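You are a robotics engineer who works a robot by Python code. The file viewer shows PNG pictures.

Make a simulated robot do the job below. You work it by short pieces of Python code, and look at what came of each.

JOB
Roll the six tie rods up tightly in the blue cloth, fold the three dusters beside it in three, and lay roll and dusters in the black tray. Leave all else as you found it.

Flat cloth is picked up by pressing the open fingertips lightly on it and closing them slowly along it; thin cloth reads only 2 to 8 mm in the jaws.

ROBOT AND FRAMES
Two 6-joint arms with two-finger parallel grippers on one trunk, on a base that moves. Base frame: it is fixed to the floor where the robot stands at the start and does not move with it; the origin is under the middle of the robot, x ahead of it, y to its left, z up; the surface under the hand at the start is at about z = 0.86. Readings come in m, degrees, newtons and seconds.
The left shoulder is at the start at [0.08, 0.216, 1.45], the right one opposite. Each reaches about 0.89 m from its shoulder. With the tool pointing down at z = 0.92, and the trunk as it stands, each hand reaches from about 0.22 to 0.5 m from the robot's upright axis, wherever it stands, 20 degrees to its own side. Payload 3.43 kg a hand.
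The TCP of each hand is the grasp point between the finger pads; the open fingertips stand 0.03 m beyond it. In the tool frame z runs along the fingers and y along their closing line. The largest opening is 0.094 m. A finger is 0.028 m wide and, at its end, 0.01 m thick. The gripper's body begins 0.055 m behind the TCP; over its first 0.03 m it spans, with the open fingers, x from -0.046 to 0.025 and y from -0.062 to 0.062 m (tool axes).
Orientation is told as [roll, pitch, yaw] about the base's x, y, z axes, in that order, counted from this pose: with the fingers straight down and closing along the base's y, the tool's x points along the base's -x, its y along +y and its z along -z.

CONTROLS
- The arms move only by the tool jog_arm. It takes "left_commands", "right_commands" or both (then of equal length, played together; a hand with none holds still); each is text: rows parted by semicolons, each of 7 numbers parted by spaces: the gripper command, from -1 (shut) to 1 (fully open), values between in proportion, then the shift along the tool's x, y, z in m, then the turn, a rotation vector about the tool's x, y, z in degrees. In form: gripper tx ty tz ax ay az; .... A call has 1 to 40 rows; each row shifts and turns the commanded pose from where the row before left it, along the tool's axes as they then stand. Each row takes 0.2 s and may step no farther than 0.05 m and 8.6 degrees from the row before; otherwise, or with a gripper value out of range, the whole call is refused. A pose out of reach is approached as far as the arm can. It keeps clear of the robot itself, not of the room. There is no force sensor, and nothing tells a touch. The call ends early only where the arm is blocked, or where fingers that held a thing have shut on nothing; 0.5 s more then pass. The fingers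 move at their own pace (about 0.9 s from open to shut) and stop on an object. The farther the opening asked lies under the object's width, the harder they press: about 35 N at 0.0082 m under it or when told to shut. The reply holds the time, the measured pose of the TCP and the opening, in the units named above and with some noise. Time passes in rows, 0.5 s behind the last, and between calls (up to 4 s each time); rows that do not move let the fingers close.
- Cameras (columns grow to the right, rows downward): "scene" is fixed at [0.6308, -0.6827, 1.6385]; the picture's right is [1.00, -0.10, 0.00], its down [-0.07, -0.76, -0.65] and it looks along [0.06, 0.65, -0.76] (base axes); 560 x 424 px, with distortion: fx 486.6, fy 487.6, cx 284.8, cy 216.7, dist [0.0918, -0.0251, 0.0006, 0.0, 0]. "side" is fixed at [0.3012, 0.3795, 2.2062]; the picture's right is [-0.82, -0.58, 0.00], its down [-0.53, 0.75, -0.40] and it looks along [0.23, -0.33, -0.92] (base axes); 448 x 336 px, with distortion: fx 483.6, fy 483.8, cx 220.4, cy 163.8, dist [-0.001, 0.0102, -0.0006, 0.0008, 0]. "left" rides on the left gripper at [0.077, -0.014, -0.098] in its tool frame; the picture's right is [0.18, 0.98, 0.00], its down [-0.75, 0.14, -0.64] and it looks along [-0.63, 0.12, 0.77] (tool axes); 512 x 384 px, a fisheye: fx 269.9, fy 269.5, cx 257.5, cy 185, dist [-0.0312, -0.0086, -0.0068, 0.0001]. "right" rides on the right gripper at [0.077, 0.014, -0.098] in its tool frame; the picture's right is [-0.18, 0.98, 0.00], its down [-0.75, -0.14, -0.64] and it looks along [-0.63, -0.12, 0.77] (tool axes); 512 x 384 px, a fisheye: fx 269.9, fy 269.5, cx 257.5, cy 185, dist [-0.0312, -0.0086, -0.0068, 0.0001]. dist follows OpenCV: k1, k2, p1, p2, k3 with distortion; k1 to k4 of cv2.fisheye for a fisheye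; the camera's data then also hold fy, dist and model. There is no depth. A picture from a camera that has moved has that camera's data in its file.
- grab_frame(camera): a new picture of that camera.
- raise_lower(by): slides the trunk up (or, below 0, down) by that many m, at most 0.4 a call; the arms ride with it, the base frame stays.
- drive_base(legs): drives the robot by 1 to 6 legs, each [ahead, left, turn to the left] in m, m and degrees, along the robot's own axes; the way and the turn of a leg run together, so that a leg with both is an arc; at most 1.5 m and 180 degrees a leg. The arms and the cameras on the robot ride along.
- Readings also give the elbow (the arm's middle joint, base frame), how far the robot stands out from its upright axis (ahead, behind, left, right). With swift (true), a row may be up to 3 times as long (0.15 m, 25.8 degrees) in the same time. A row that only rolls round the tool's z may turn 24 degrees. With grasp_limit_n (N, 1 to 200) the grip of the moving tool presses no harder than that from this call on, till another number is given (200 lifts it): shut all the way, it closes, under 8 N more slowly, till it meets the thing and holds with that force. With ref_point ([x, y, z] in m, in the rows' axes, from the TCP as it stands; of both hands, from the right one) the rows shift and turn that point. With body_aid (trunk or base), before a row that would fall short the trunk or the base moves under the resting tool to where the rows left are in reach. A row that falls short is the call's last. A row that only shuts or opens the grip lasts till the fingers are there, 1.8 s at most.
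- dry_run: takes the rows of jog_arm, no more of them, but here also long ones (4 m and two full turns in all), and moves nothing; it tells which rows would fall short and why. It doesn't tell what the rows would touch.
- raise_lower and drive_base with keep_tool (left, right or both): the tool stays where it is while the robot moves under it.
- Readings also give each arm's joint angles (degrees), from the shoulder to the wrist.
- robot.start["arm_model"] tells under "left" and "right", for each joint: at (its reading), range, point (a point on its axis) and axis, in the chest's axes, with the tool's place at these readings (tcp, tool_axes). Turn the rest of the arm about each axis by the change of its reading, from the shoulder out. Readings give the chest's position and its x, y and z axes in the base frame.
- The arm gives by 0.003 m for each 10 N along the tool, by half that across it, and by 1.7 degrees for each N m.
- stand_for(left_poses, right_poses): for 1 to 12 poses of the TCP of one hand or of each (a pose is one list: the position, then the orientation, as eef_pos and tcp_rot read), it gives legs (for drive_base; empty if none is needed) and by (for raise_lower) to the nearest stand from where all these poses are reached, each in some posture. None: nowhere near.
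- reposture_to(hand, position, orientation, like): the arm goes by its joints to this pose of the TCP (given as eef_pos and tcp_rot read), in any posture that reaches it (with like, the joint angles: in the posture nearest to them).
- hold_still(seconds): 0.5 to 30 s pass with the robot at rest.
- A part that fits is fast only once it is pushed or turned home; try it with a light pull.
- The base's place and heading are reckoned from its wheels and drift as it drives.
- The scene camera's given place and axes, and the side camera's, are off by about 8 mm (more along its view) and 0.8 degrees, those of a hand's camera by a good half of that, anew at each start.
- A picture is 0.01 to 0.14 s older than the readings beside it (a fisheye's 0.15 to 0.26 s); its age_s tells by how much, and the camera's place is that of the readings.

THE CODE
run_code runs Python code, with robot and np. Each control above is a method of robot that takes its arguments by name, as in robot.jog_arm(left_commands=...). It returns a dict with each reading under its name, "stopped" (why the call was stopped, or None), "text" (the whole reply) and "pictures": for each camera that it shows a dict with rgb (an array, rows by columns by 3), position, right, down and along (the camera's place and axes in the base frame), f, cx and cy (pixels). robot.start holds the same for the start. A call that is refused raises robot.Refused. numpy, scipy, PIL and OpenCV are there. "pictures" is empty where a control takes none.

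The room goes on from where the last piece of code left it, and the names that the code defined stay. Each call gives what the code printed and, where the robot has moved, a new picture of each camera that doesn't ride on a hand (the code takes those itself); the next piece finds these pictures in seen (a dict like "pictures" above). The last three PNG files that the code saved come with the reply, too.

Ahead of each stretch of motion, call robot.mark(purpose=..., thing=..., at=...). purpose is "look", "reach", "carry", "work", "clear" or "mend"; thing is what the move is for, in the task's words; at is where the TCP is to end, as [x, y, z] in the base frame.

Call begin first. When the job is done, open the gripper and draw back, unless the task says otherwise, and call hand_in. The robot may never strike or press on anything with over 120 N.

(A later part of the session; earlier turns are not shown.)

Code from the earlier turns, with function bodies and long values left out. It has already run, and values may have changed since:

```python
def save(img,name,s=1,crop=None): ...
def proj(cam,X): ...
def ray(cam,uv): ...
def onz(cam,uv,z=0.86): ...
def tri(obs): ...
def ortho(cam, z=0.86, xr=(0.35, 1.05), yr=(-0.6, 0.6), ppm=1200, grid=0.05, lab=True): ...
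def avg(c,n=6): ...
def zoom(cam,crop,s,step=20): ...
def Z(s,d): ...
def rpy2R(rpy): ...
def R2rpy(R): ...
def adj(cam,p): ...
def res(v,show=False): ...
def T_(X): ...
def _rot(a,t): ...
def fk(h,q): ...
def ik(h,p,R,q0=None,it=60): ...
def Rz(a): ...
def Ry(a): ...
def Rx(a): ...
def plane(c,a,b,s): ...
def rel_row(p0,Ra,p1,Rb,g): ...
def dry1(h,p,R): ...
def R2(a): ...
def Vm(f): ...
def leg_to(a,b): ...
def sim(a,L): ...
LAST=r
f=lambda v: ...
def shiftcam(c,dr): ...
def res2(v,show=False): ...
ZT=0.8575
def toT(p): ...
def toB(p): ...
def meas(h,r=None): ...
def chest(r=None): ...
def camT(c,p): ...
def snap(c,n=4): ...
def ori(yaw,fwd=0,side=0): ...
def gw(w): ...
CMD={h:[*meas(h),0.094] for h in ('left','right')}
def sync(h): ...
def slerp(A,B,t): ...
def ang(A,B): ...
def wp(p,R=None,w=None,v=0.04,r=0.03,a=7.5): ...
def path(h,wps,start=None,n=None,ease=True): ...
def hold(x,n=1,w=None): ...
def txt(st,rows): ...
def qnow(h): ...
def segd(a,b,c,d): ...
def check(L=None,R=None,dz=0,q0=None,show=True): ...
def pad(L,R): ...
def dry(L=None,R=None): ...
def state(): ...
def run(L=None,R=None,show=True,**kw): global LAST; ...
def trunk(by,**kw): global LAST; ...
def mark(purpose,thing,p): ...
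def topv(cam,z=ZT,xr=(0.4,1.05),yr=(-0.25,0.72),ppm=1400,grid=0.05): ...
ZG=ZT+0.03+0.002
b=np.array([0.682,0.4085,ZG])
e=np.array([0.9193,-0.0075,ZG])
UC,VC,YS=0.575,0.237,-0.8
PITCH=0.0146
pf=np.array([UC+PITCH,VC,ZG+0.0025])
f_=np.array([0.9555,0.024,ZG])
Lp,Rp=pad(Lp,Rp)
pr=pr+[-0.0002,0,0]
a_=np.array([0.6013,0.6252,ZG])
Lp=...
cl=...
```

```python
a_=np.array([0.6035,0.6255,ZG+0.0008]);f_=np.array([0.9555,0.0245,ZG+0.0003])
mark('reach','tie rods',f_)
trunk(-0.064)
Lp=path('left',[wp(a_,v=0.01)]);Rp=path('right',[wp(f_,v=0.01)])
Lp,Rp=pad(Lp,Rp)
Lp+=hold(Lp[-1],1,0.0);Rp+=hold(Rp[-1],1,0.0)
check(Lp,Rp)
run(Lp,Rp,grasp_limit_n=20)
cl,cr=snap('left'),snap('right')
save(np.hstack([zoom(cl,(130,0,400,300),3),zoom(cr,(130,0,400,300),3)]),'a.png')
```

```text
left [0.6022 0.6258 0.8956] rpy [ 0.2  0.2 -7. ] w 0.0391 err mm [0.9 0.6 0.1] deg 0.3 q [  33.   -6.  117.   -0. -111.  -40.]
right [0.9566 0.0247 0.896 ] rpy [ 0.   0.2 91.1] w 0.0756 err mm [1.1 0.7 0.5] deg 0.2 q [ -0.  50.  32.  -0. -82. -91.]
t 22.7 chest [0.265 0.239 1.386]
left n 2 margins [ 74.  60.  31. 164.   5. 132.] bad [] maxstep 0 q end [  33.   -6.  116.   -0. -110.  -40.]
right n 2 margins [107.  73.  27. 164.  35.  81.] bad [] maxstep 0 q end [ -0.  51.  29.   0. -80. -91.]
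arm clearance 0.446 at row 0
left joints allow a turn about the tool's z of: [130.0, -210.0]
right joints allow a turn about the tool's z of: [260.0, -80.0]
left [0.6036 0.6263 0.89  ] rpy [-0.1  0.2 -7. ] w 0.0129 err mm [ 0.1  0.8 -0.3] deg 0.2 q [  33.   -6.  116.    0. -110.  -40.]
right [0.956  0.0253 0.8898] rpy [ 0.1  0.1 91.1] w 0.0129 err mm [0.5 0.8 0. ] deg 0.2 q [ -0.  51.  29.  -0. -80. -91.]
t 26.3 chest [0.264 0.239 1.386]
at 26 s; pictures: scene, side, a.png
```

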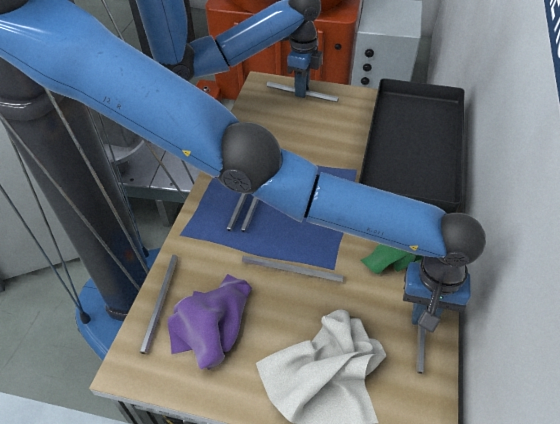

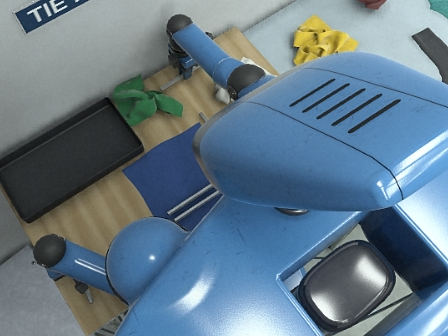

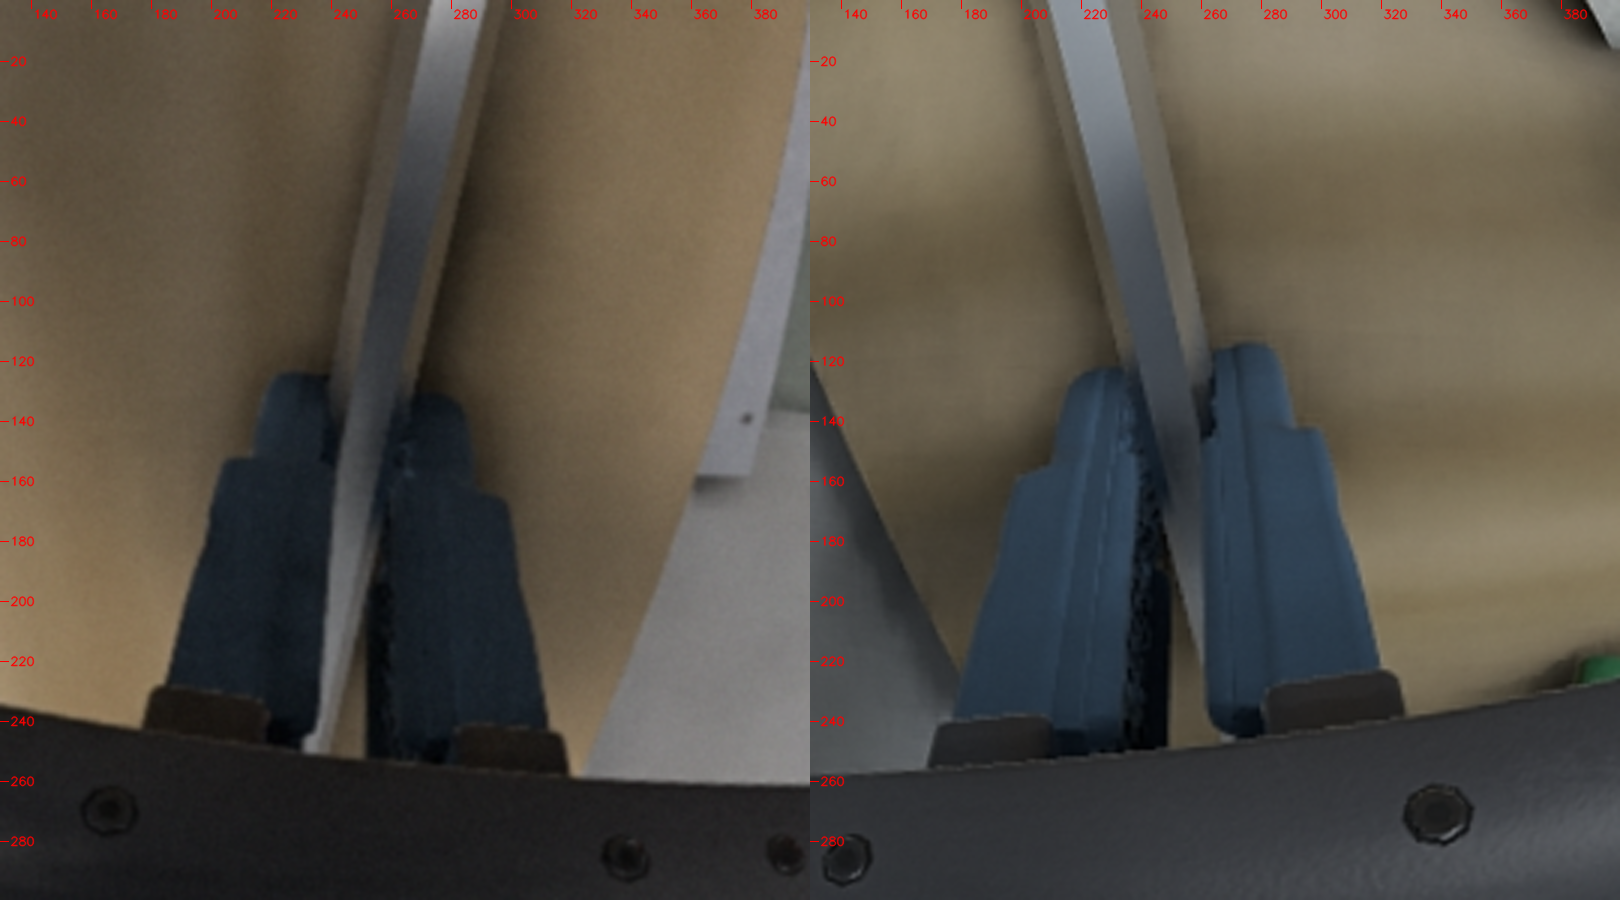

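```python
pm=np.array([0.5751,VC,ZT+0.002+0.012+0.0012+0.03])
mark('carry','tie rods',pm)
trunk(0.114)
Lp=path('left',[wp([0.585,0.40,0.97],ori(-65),v=0.05,r=0.06),wp(pm+[0,0.005,0.03],ori(-90+YS-0.35),v=0.04,r=0.015),wp(pm+[0,0,0.003],v=0.012)])
Rp=path('right',[wp([0.62,-0.01,0.985],ori(90+YS))],n=len(Lp))
check(Lp,Rp)
if dry(Lp,Rp):
    run(Lp,Rp)
    cl=snap('left')
    save(topv(cl,ZT+0.014,(0.52,0.64),(0.08,0.36),5000,0.01),'b.png')
    save(zoom(cl,(130,0,400,300),3),'a.png')
```

```text
left [0.6042 0.6261 1.0024] rpy [-0.2  0.2 -7. ] w 0.0129 err mm [ 0.7  0.6 -1.9] deg 0.3 q [  33.   -6.  116.    0. -110.  -40.]
right [0.9561 0.026  1.0025] rpy [ 0.1  0.1 91.1] w 0.0129 err mm [ 0.6  1.5 -1.3] deg 0.2 q [ -0.  51.  29.  -0. -80. -91.]
t 28.3 chest [0.265 0.239 1.5  ]
left n 15 margins [ 64.  49.  26. 164.   5. 121.] bad [] maxstep 8 q end [-43.  -6.  98.  -0. -92. -48.]
right n 15 margins [100.  54.  29. 164.   8.  76.] bad [] maxstep 12 q end [   7.  -12.  118.    0. -106.  -96.]
arm clearance 0.138 at row 12
dry: every row is in reach
left joints allow a turn about the tool's z of: [120.0, -220.0]
right joints allow a turn about the tool's z of: [260.0, -70.0]
left [0.5756 0.2372 0.9053] rpy [  0.1   0.  -91. ] w 0.0129 err mm [ 0.5  0.2 -0.4] deg 0.2 q [-43.  -6.  98.  -0. -92. -48.]
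right [ 0.6205 -0.0092  0.986 ] rpy [-0.1  0.1 89.1] w 0.0129 err mm [0.5 0.8 1. ] deg 0.2 q [   7.  -12.  118.   -0. -106.  -96.]
t 31.7 chest [0.265 0.239 1.5  ]
at 32 s; pictures: scene, side, b.png, a.png
```

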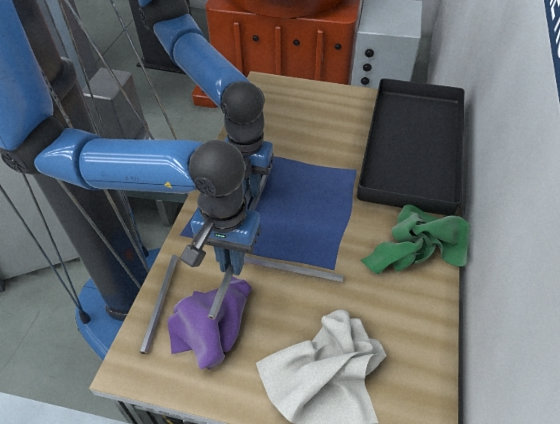

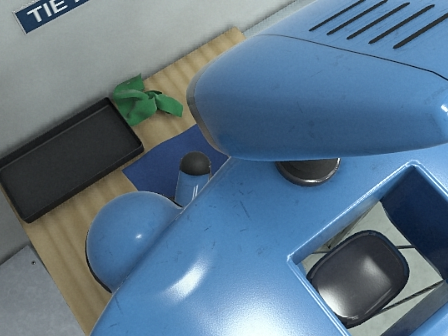

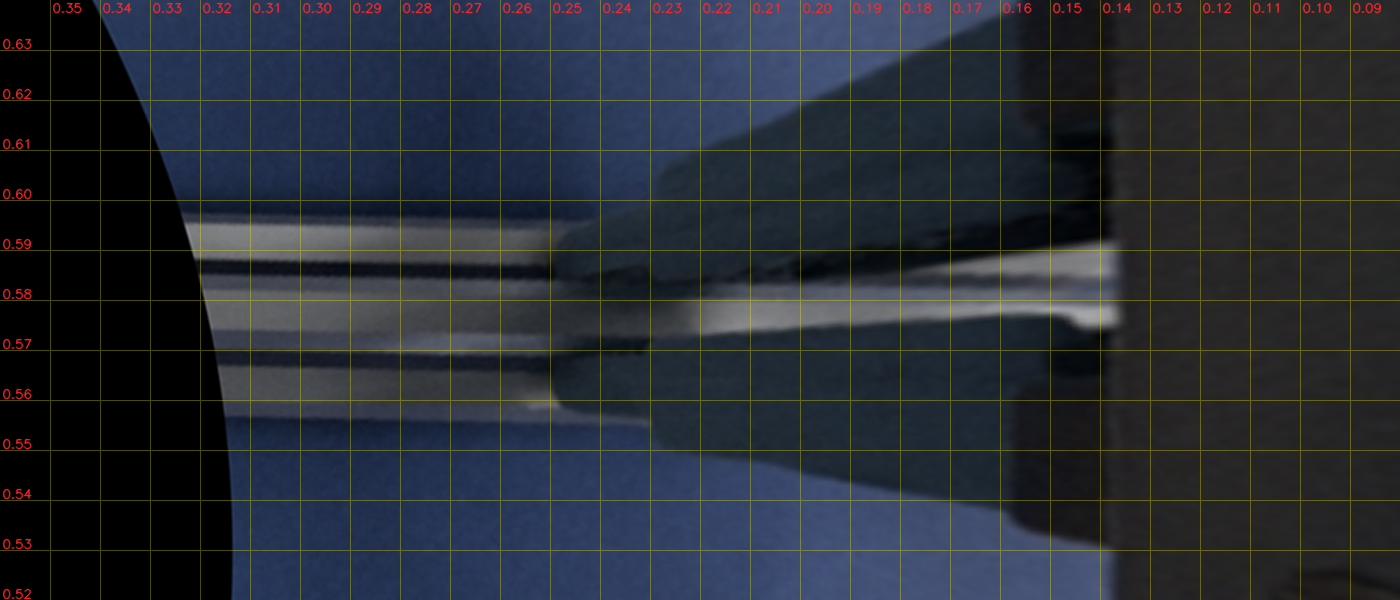

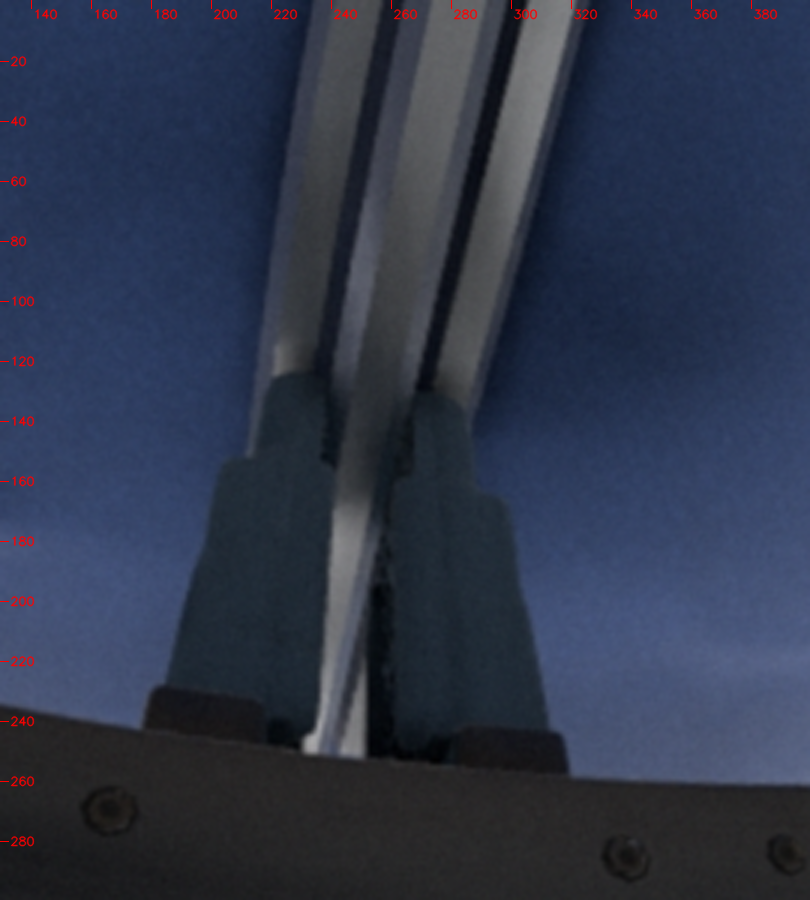

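```python
pm=pm+[0.001,0,0]
Lp=path('left',[wp(pm,v=0.01)]);Lp+=hold(Lp[-1],1,0.018)
run(Lp,None,show=False)
cl=snap('left')
save(topv(cl,ZT+0.014,(0.52,0.64),(0.08,0.36),5000,0.01),'b.png')
p4=np.array([0.5763+0.0072,VC,ZG+0.0025+0.012])
Lp=path('left',[wp(pm+[0,0.005,0.04],v=0.025,r=0.02),wp([0.64,0.41,0.96],ori(-55),0.03,v=0.045)])
Rp=hold(CMD['right'],2)+path('right',[wp(p4+[0.003,-0.03,0.04],v=0.04,r=0.03),wp(p4+[0,0,0.008],v=0.015)])
Lp,Rp=pad(Lp,Rp)
check(Lp,Rp)
if dry(Lp,Rp):
    mark('carry','tie rods',p4)
    run(Lp,Rp)
    cr=snap('right')
    save(topv(cr,ZT+0.014,(0.52,0.64),(0.11,0.39),5000,0.01),'c.png')
    save(zoom(snap('scene'),(170,130,330,260),7),'a.png')
```

```text
left joints allow a turn about the tool's z of: [120.0, -220.0]
left n 12 margins [ 64.  56.  36. 164.  13. 124.] bad [] maxstep 6 q end [  -9.   -9.  111.    0. -102.  -46.]
right n 12 margins [ 65.  52.  29. 164.   9.  76.] bad [] maxstep 8 q end [-42.  -6.  99.   0. -93. -47.]
arm clearance 0.066 at row 11
dry: every row is in reach
left joints allow a turn about the tool's z of: [120.0, -210.0]
right joints allow a turn about the tool's z of: [220.0, -120.0]
left [0.6405 0.4111 0.959 ] rpy [ -0.1  -0.1 -54.9] w 0.0289 err mm [ 0.5  1.1 -1. ] deg 0.2 q [  -8.   -9.  110.    0. -102.  -47.]
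right [0.584  0.2379 0.9131] rpy [-0.1  0.1 89.1] w 0.0129 err mm [0.5 0.9 1.1] deg 0.2 q [-42.  -6.  99.  -0. -94. -47.]
t 35.5 chest [0.265 0.239 1.5  ]
at 35 s; pictures: scene, side, b.png, c.png, a.png
```

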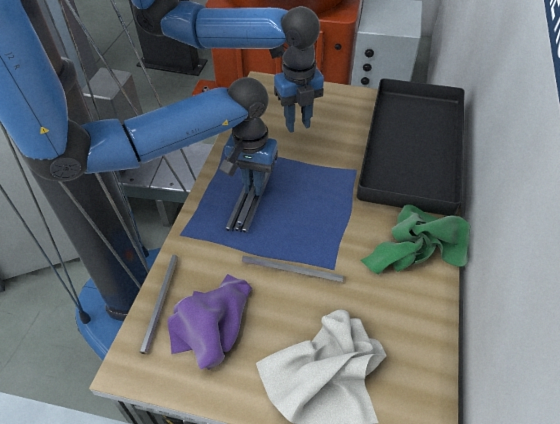

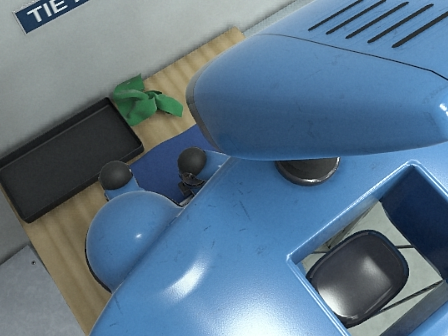

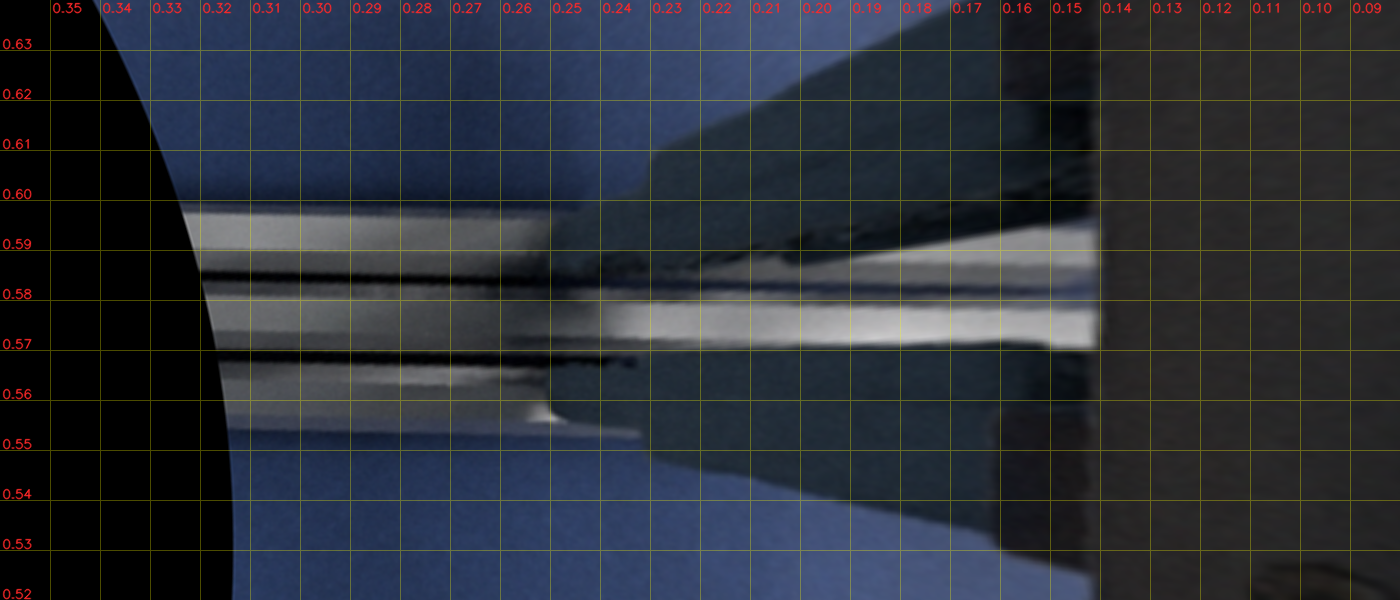

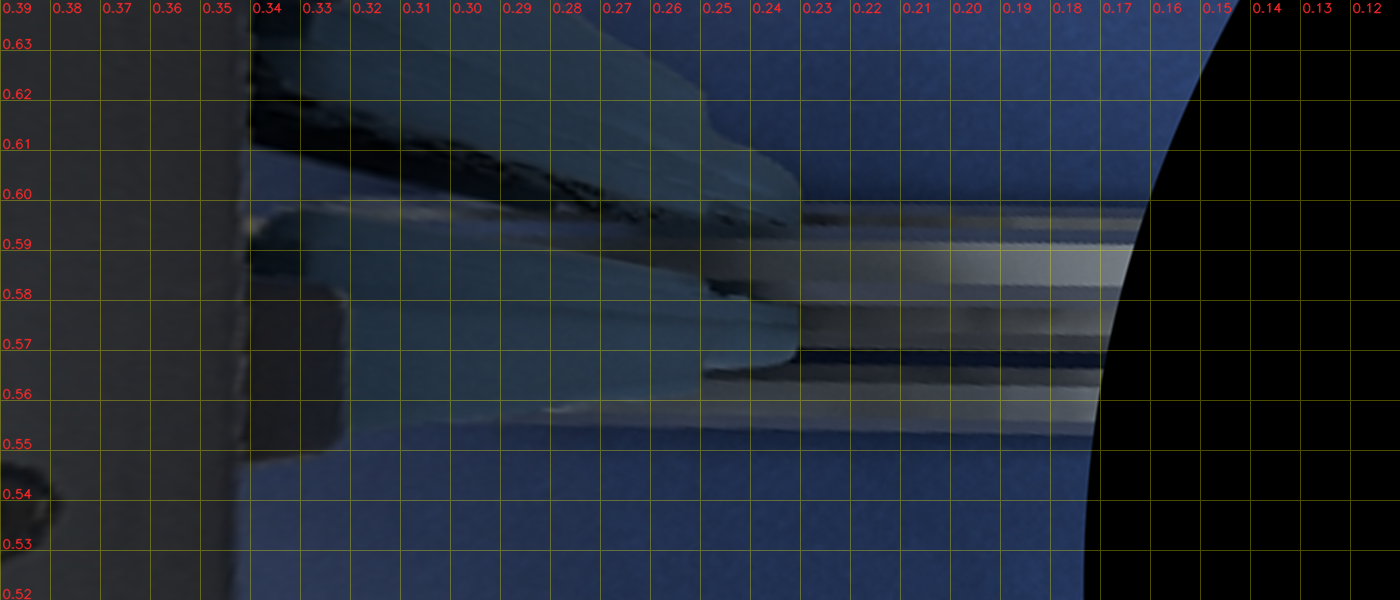

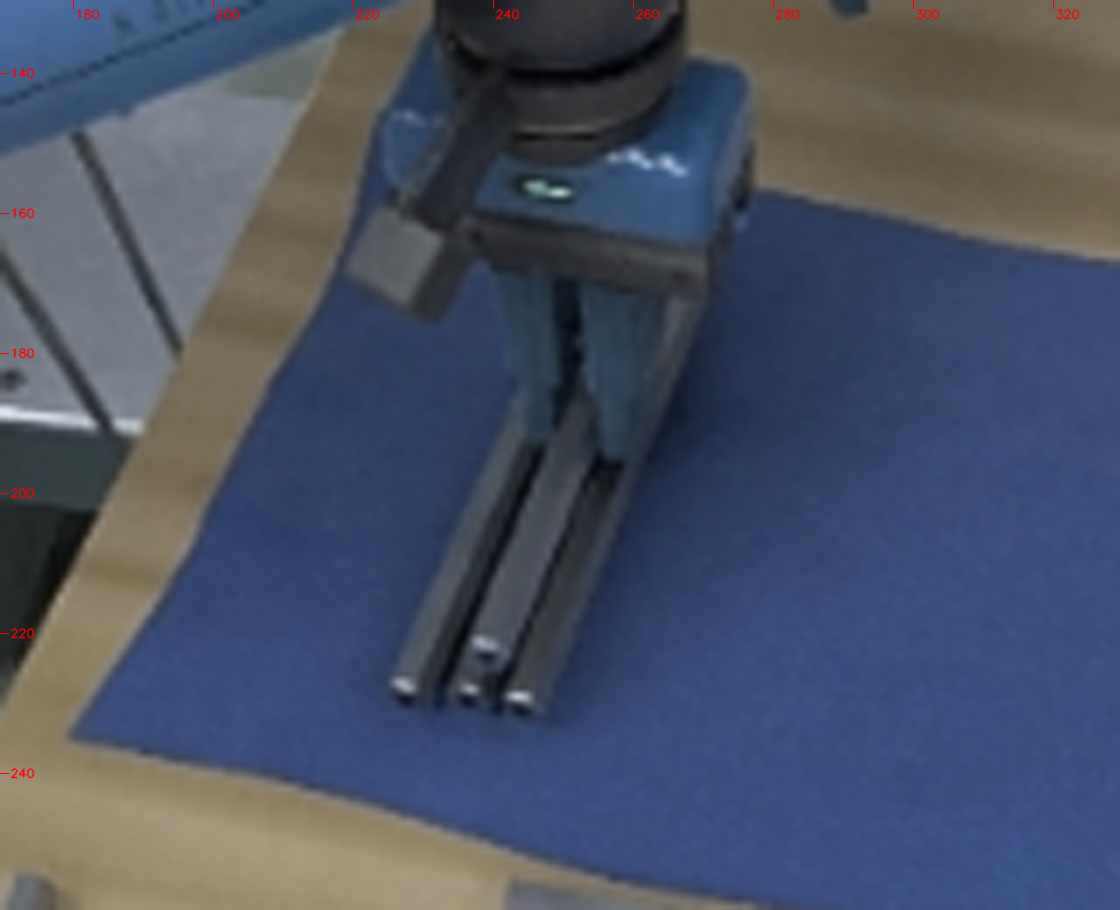

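```python
p4=np.array([p4[0]+0.0003,VC,0.9033])
Rp=path('right',[wp(p4,v=0.008)]);Rp+=hold(Rp[-1],1,0.018)
run(None,Rp,show=False)
cr=snap('right')
save(topv(cr,ZT+0.024,(0.52,0.64),(0.11,0.39),5000,0.01),'a.png')
c_=np.array([0.7065,0.069,ZG+0.0008]);d_=np.array([0.4865,-0.0545,ZG-0.0005])
Rp=path('right',[wp(p4+[0,-0.005,0.04],v=0.025,r=0.02),wp([0.50,0.03,0.96],ori(95),0.03,v=0.05,r=0.05),wp(d_+[0,0,0.04],ori(96.8),0.03,v=0.035)])
Lp=hold(CMD['left'],2)+path('left',[wp([0.705,0.13,0.95],ori(-8),0.028,v=0.045,r=0.04),wp(c_+[0,0,0.035],ori(0.2),0.028,v=0.035)])
Lp,Rp=pad(Lp,Rp)
check(Lp,Rp)
if dry(Lp,Rp):
    mark('reach','tie rods',c_)
    run(Lp,Rp)
    cl,cr=snap('left'),snap('right')
    save(np.hstack([topv(cl,ZT+0.006,(0.6,0.85),(0.0,0.14),3200,0.01),topv(cr,ZT+0.006,(0.40,0.65),(-0.17,0.1),3200,0.01)]),'c.png')
```

```text
right joints allow a turn about the tool's z of: [220.0, -120.0]
left n 12 margins [ 60.  57.  36. 164.  13. 125.] bad [] maxstep 13 q end [-47.  31.  51.   0. -82.  47.]
right n 12 margins [ 66.  33.  21. 164.  16.  46.] bad [] maxstep 14 q end [  29.  -31.  121.   -0.  -90. -126.]
arm clearance 0.067 at row 0
dry: right hand would fall short: row 9, 10 (row 9: the arm would meet the robot's body; short by 0.021 m and 0.0 degrees; no clear posture reaches the last pose from here; it does with the base -0.071 m ahead and 0.071 to the left; it does with the tool turned by [-15.0, 3.0, 0.0] degrees about the base axes; with body_aid the robot looks for a place from which the rows are in reach)
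at 37 s; pictures: scene, side, a.png
```

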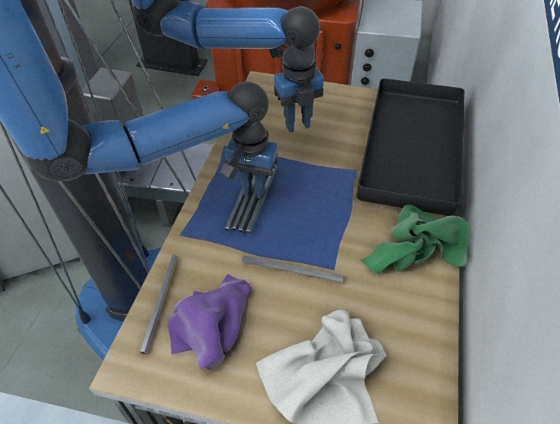

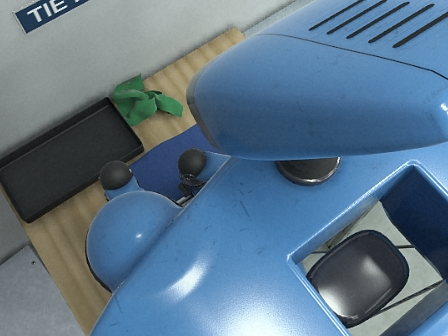

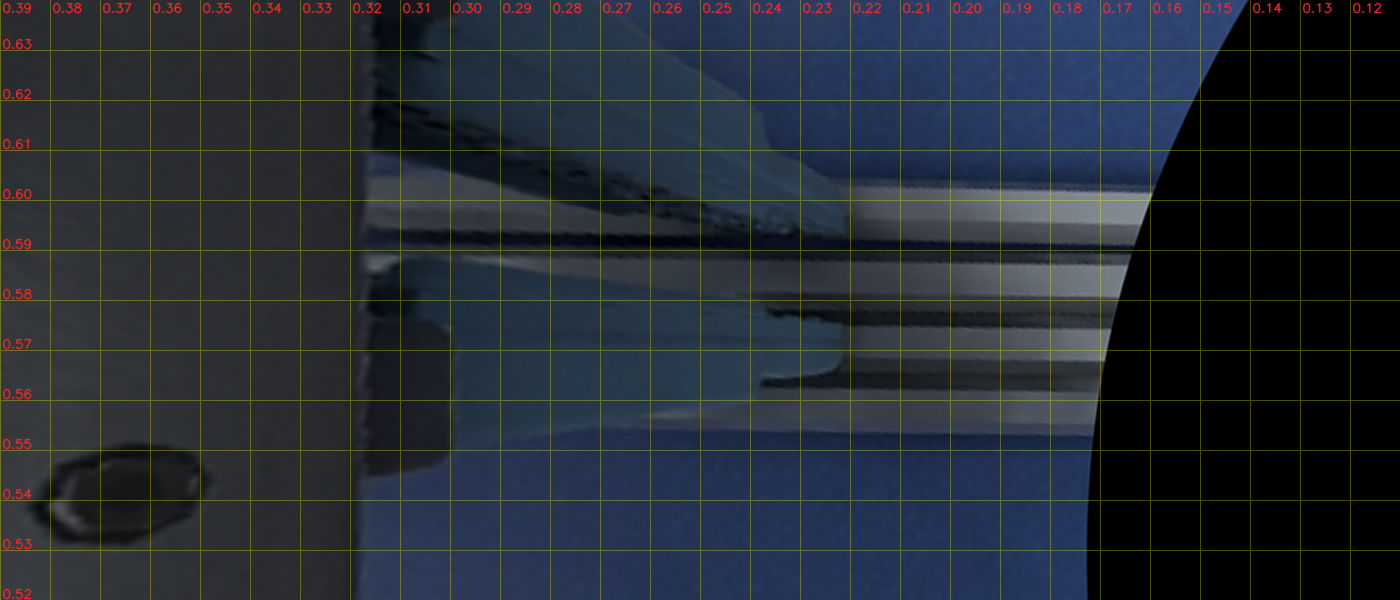

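```python
cp,cR=chest()
for cz in (1.509,):
  for x in (0.25,0.3,0.34,0.38,0.42,0.46,0.5,0.54):
    s_=''
    for tilt in range(-70,71,5):
        q,ok,mg=ik('left',np.array([x,0.06,0.88-cz])-0.025*ori(-90,tilt)[:,2],ori(-90,tilt),q0=[-30,10,80,0,-90,-60])
        s_+=('#' if ok and mg.min()>0 else str(int(np.argmin(mg))+1) if ok else '.')
    print(cz,x,s_[:14],s_[14],s_[15:])
def dryto(h,p,R,w=0.03):
    t=robot.dry_run(**{h+'_commands':txt(CMD[h],[[CMD[h][0]+[0,0,0.04],CMD[h][1],w],[np.array(p)+[0,0,0.04],R,w],[np.array(p),R,w]])})['text']; print(h,np.round(p,3),t[:230])
for dv in (0,0.015,0.03,0.045):
    dryto('right',d_+[-dv*0.119,dv,0],ori(96.8))
dryto('right',[0.48,0.15,0.887],ori(90))
dryto('left',[0.48,0.32,0.887],ori(-90))
dryto('left',c_,ori(0))
```

```text
1.509 0.25 .555555####### # ##############
1.509 0.3 ..#555######## # ##############
1.509 0.34 ....########## # ##############
1.509 0.38 .....######### # ##############
1.509 0.42 ......######## # ##############
1.509 0.46 ........###### # ##############
1.509 0.5 .........##### # ##############
1.509 0.54 ...........### # ##############
right [ 0.486 -0.054  0.889] right hand would fall short: row 2, 3 (row 2: the arm would meet the robot's body; short by 0.034 m and 1.0 degrees; no clear posture reaches the last pose from here; it does with the base -0.071 m ahead and 0.071 to the left; it 
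right [ 0.485 -0.04   0.889] right hand would fall short: row 2, 3 (row 2: the arm would meet the robot's body; short by 0.021 m and 1.0 degrees; no clear posture reaches the last pose from here; it does with the base -0.071 m ahead and 0.071 to the left; it 
right [ 0.483 -0.024  0.889] right hand would fall short: row 2, 3 (row 2: the arm would meet the robot's body; short by 0.009 m and 0.0 degrees; no clear posture reaches the last pose from here; it does with the base -0.071 m ahead and 0.071 to the left; it 
right [ 0.481 -0.01   0.889] every row is in reach
right [0.48  0.15  0.887] every row is in reach
left [0.48  0.32  0.887] every row is in reach
left [0.706 0.069 0.89 ] left hand would fall short: row 2, 3 (row 2: the arm would meet the other arm; short by 0.23 m and 35.0 degrees; the last pose is in reach with the trunk moved by -0.15 m; with body_aid the robot looks for a place from which the r
at 37 s; pictures: scene, side
```

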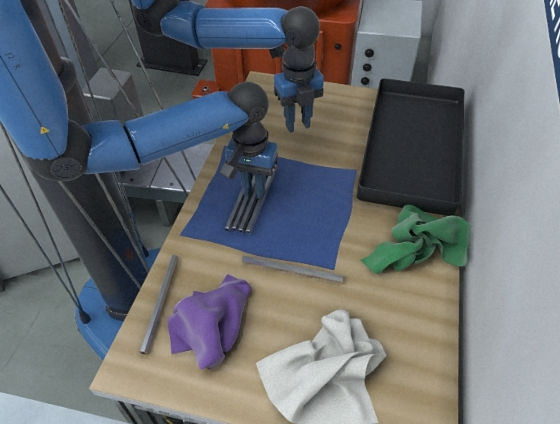

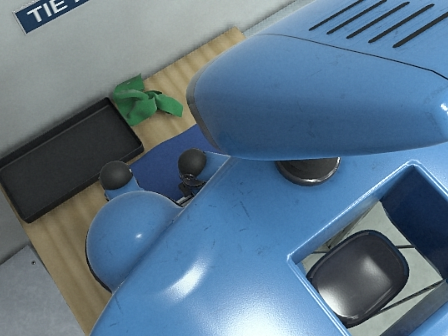

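```python
p=CMD['right'][0]
Rp=path('right',[wp([0.582,VC,0.9105],None,0.04,v=0.008,r=0.004),wp([0.580,VC,0.9085],None,0.070,v=0.008,r=0.004)],ease=False)
Rp+=hold(Rp[-1],1)
Rp+=path('right',[wp([0.580,VC,0.8925],v=0.009,r=0.003),wp([0.608,VC,0.8925],v=0.007)],start=Rp[-1])
Lp=path('left',[wp([0.52,0.46,0.95],ori(-90),0.04)],n=len(Rp))
check(Lp,Rp)
if dry(Lp,Rp):
    mark('mend','tie rods',[0.608,VC,0.8925])
    run(Lp,Rp)
    cr=snap('right')
    save(topv(cr,ZT+0.014,(0.46,0.68),(0.11,0.39),4500,0.01),'a.png')
    save(zoom(snap('scene'),(170,130,370,280),6),'b.png')
```

```text
left n 10 margins [ 99.  37.  23. 164.  13.  80.] bad [] maxstep 6 q end [  2. -29. 124.  -0. -95. -92.]
right n 10 margins [ 65.  60.  48. 164.  22. 122.] bad [] maxstep 2 q end [-39.  -2.  92.   0. -90. -50.]
arm clearance 0.069 at row 0
dry: every row is in reach
left joints allow a turn about the tool's z of: [80.0, -260.0]
right joints allow a turn about the tool's z of: [220.0, -120.0]
left [0.5197 0.4603 0.9497] rpy [  0.   -0.2 -90. ] w 0.0399 err mm [-0.3  0.3 -0.3] deg 0.2 q [  2. -29. 124.   0. -95. -92.]
right [0.6081 0.2381 0.8933] rpy [ 0.   0.1 89. ] w 0.0699 err mm [0.1 1.1 0.8] deg 0.2 q [-39.  -2.  92.  -0. -90. -50.]
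t 39.0 chest [0.264 0.239 1.5  ]
at 39 s; pictures: scene, side, a.png, b.png
```

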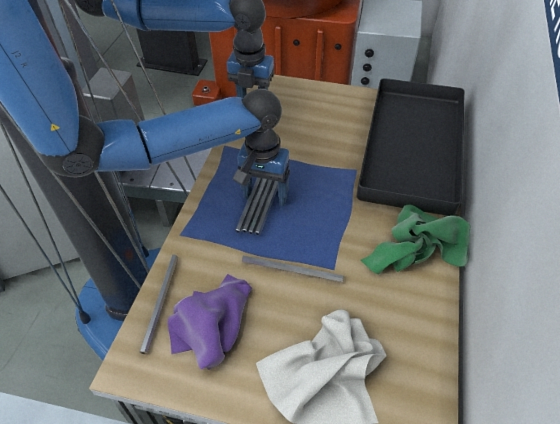

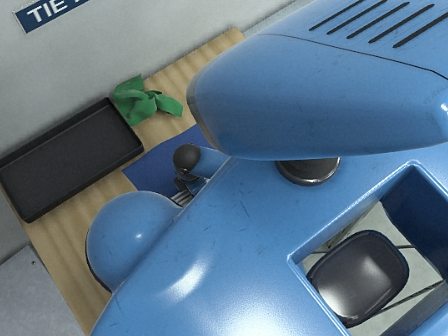

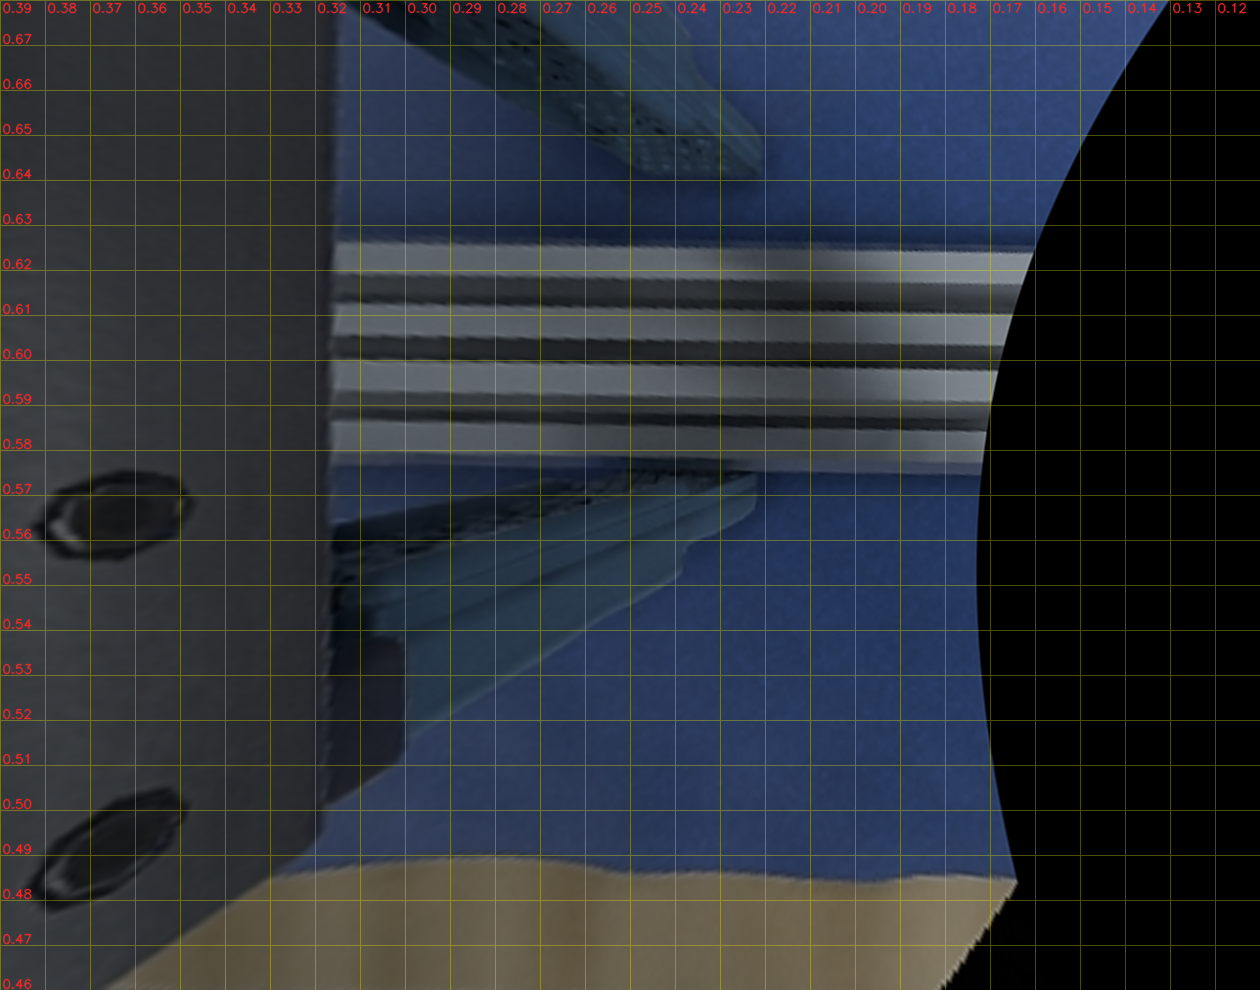

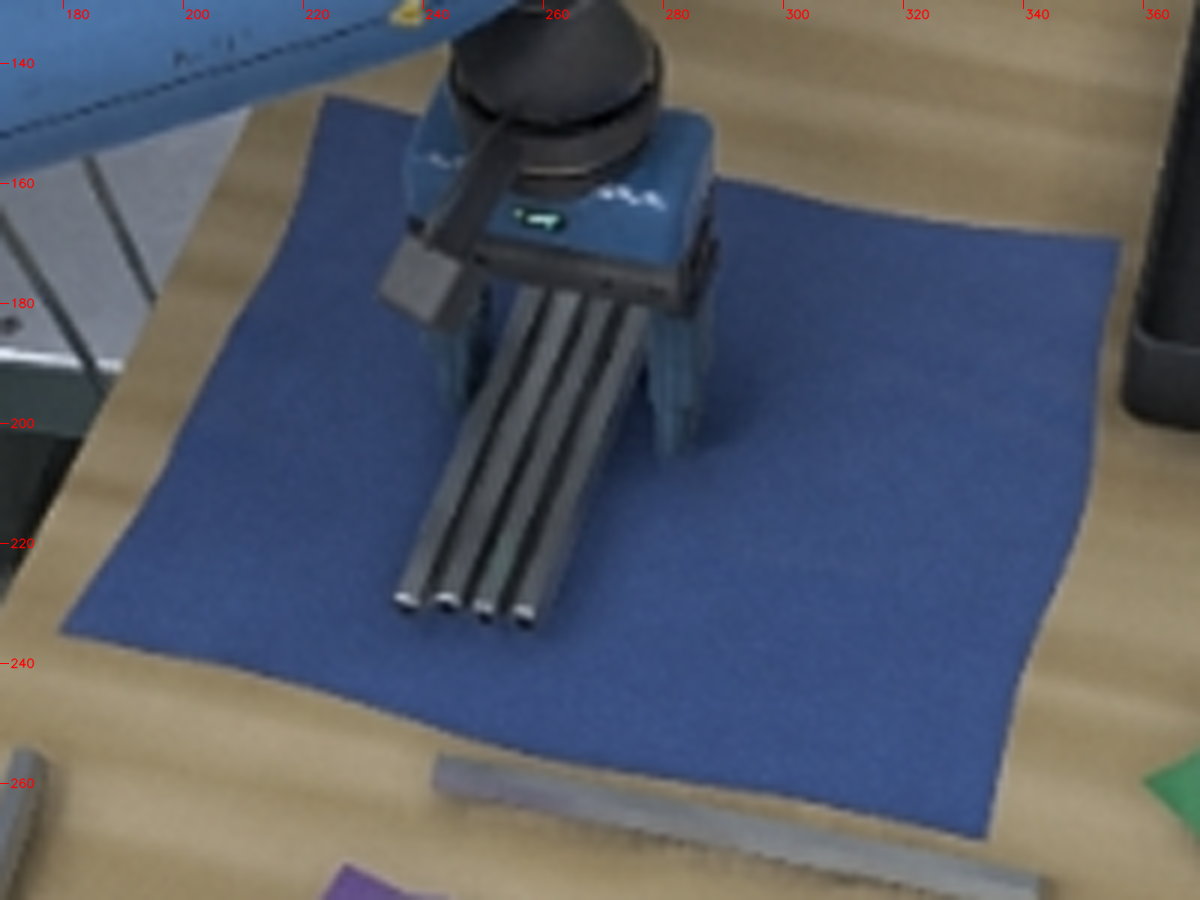

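```python
d_=np.array([0.4808,-0.007,ZG-0.0007])
p=CMD['right'][0]
Rp=path('right',[wp(p+[-0.003,-0.003,0.05],v=0.025,r=0.02),wp([0.505,0.06,0.95],ori(95),0.03,v=0.05,r=0.04),wp(d_+[0,0,0.03],ori(96.8),0.03,v=0.035)])
check(None,Rp)
if dry(None,Rp):
    mark('reach','tie rods',d_)
    run(None,Rp)
    cr=snap('right')
    save(topv(cr,ZT+0.012,(0.42,0.65),(-0.12,0.12),4000,0.01),'a.png')
```

```text
left n 9 margins [105.  37.  23. 164.  20.  80.] bad [] maxstep 0 q end [  2. -29. 124.  -0. -95. -92.]
right n 9 margins [ 68.  31.  23. 164.  16.  63.] bad [] maxstep 13 q end [  13.  -35.  121.   -0.  -87. -109.]
arm clearance 0.128 at row 1
dry: every row is in reach
right joints allow a turn about the tool's z of: [280.0, -60.0]
left [0.5201 0.4602 0.9494] rpy [ -0.1  -0.1 -89.9] w 0.0399 err mm [ 0.1  0.2 -0.6] deg 0.2 q [  2. -29. 124.   0. -95. -92.]
right [ 0.4805 -0.0058  0.9202] rpy [ 0.2  0.1 97.1] w 0.0296 err mm [-0.3  1.2  1.4] deg 0.4 q [  12.  -35.  121.   -0.  -87. -109.]
t 41.5 chest [0.264 0.239 1.5  ]
at 41 s; pictures: scene, side, a.png
```

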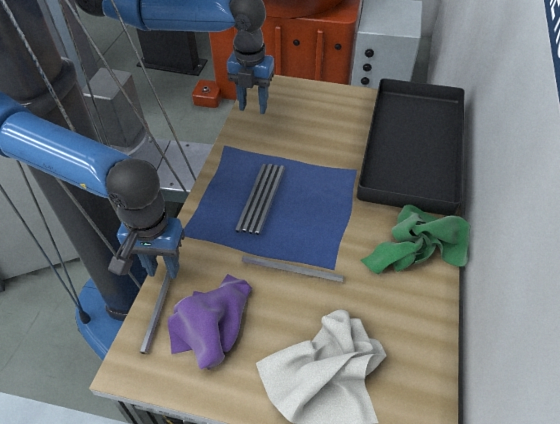

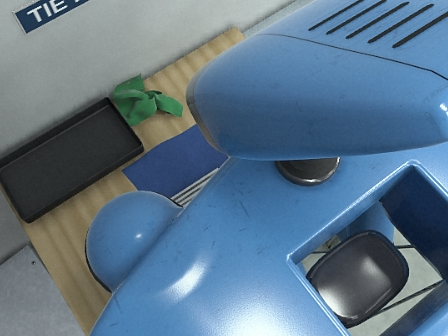

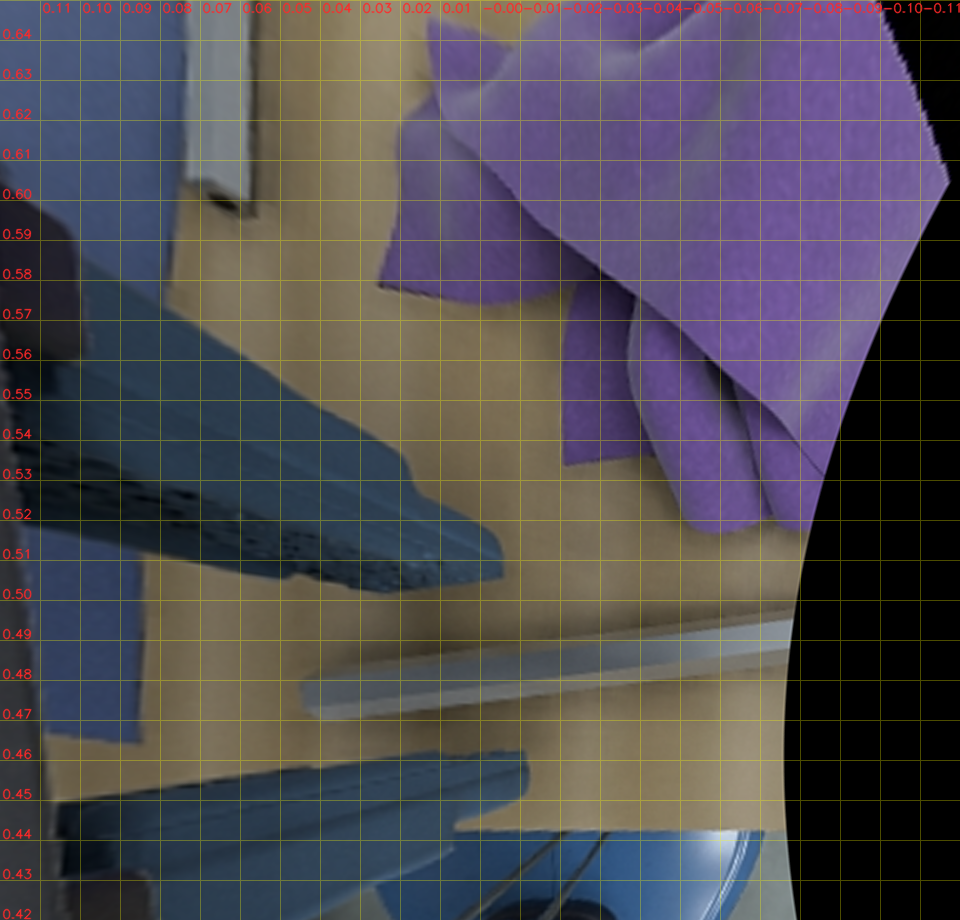

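```python
d_=d_+[0.002,0,-0.0003]
Rp=path('right',[wp(d_,v=0.012)]);Rp+=hold(Rp[-1],1,0.0)
run(None,Rp,show=False,grasp_limit_n=35)
print(LAST['right_width'],meas('right')[0])
p5=np.array([0.5945+0.0008,0.284,0.9040])
Rp=path('right',[wp(d_+[0,0.003,0.06],v=0.025,r=0.025),wp([0.52,0.15,0.952],ori(92),v=0.045,r=0.06),wp(p5+[-0.003,-0.005,0.04],ori(89),v=0.04,r=0.02),wp(p5+[0,0,0.007],v=0.014)])
check(None,Rp)
if LAST['right_width']>0.011 and dry(None,Rp):
    mark('carry','tie rods',p5)
    run(None,Rp)
    cr=snap('right')
    save(topv(cr,ZT+0.0145,(0.54,0.66),(0.14,0.42),5000,0.01),'a.png')
    save(zoom(snap('scene'),(200,140,320,250),8),'b.png')
```

```text
right joints allow a turn about the tool's z of: [280.0, -60.0]
0.0125 [ 0.48343037 -0.0060485   0.89      ]
left n 13 margins [105.  37.  23. 164.  20.  80.] bad [] maxstep 0 q end [  2. -29. 124.  -0. -95. -92.]
right n 13 margins [ 61.  31.  21. 164.  15.  63.] bad [] maxstep 17 q end [-46.   1.  92.   0. -93. -43.]
arm clearance 0.080 at row 10
dry: every row is in reach
right joints allow a turn about the tool's z of: [210.0, -130.0]
left [0.5203 0.4604 0.9493] rpy [ -0.1  -0.2 -89.9] w 0.0399 err mm [ 0.3  0.4 -0.7] deg 0.2 q [  2. -29. 124.   0. -95. -92.]
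right [0.5956 0.285  0.9118] rpy [ 0.2  0.1 89. ] w 0.0125 err mm [0.3 1.  0.8] deg 0.2 q [-46.   1.  92.   0. -93. -43.]
t 46.5 chest [0.265 0.239 1.5  ]
at 47 s; pictures: scene, side, a.png, b.png
```

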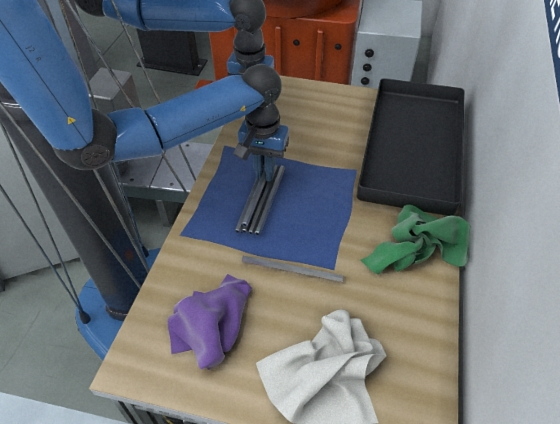

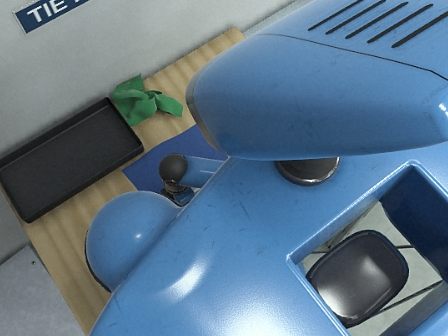

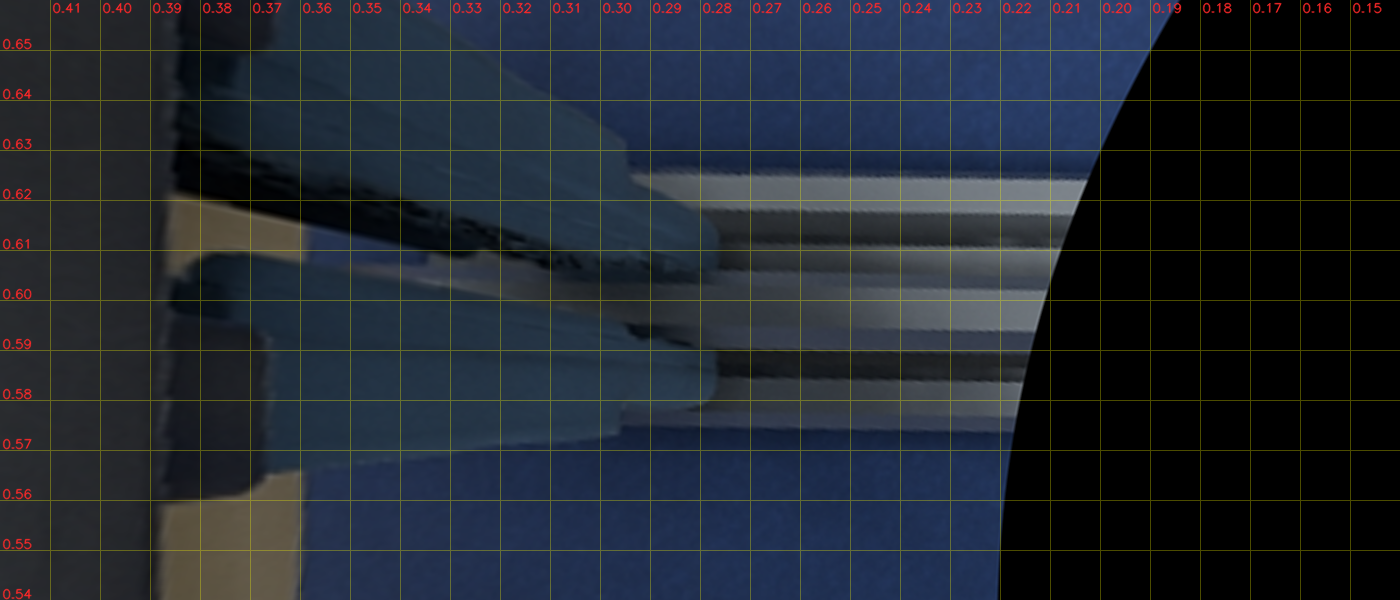

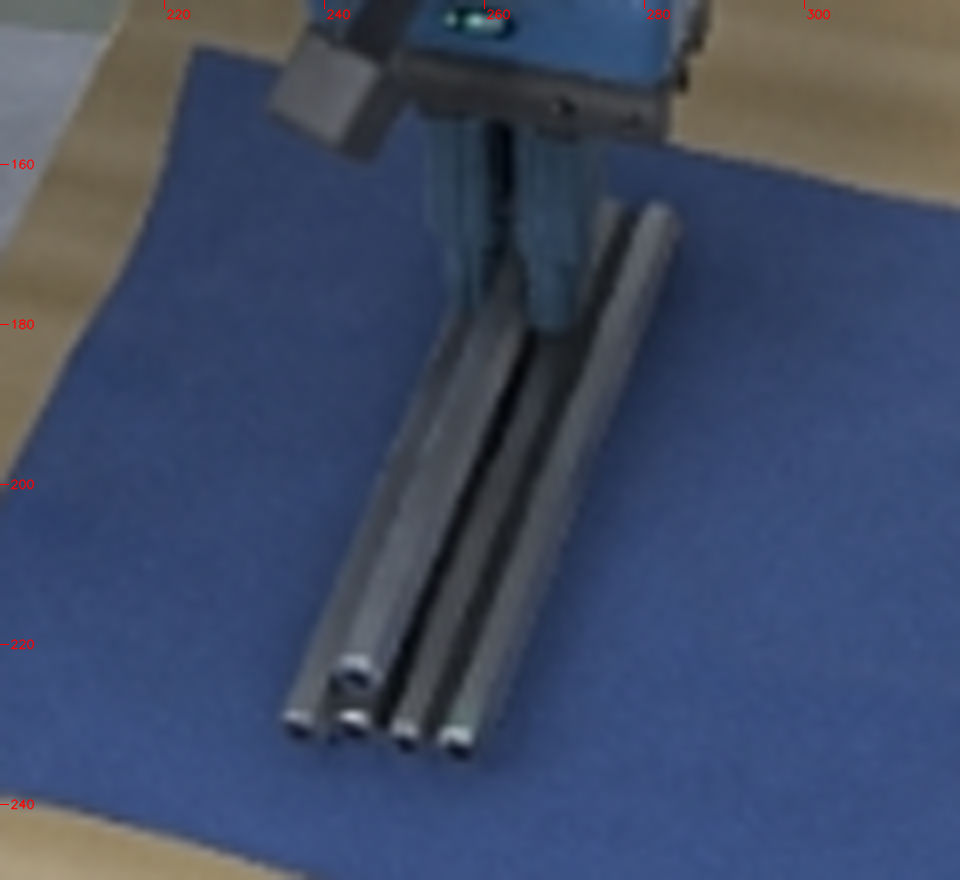

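```python
p5=p5+[-0.002,0,0]
Rp=path('right',[wp(p5+[0,0,0.003],v=0.005,r=0.001),wp(p5,v=0.005)],ease=False);Rp+=hold(Rp[-1],1)+hold(Rp[-1],1,0.019)
run(None,Rp,show=False)
print(meas('right')[0])
cr=snap('right')
save(topv(cr,ZT+0.0265,(0.54,0.66),(0.14,0.42),5000,0.01),'a.png')
c_=np.array([0.7075,0.069,ZG-0.0007])
Rp=path('right',[wp(p5+[0,-0.004,0.04],v=0.025,r=0.02),wp([0.68,0.12,0.955],ori(25),0.028,v=0.045,r=0.05),wp(c_+[0,0,0.035],ori(0.2),0.028,v=0.035)])
check(None,Rp)
if dry(None,Rp):
    mark('reach','tie rods',c_)
    run(None,Rp)
    cr=snap('right')
    save(topv(cr,ZT+0.012,(0.6,0.85),(0.0,0.2),3500,0.01),'c.png')
    save(zoom(snap('scene'),(200,140,320,250),8),'b.png')
```

```text
right joints allow a turn about the tool's z of: [210.0, -130.0]
[0.59387736 0.28531084 0.9051    ]
left n 14 margins [105.  37.  23. 164.  20.  80.] bad [] maxstep 0 q end [  2. -29. 124.  -0. -95. -92.]
right n 14 margins [ 61.  64.  44. 164.  14. 129.] bad [] maxstep 5 q end [ -7.   1.  93.   0. -95.   7.]
arm clearance 0.081 at row 0
dry: every row is in reach
right joints allow a turn about the tool's z of: [160.0, -180.0]
left [0.5203 0.4602 0.9494] rpy [ -0.1  -0.1 -89.9] w 0.0399 err mm [ 0.3  0.2 -0.6] deg 0.2 q [  2. -29. 124.   0. -95. -92.]
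right [0.7083 0.0698 0.9241] rpy [-0.   0.2  0.1] w 0.0285 err mm [0.8 0.8 0.3] deg 0.2 q [ -7.   2.  93.   0. -95.   7.]
t 51.0 chest [0.265 0.239 1.5  ]
at 51 s; pictures: scene, side, a.png, c.png, b.png
```

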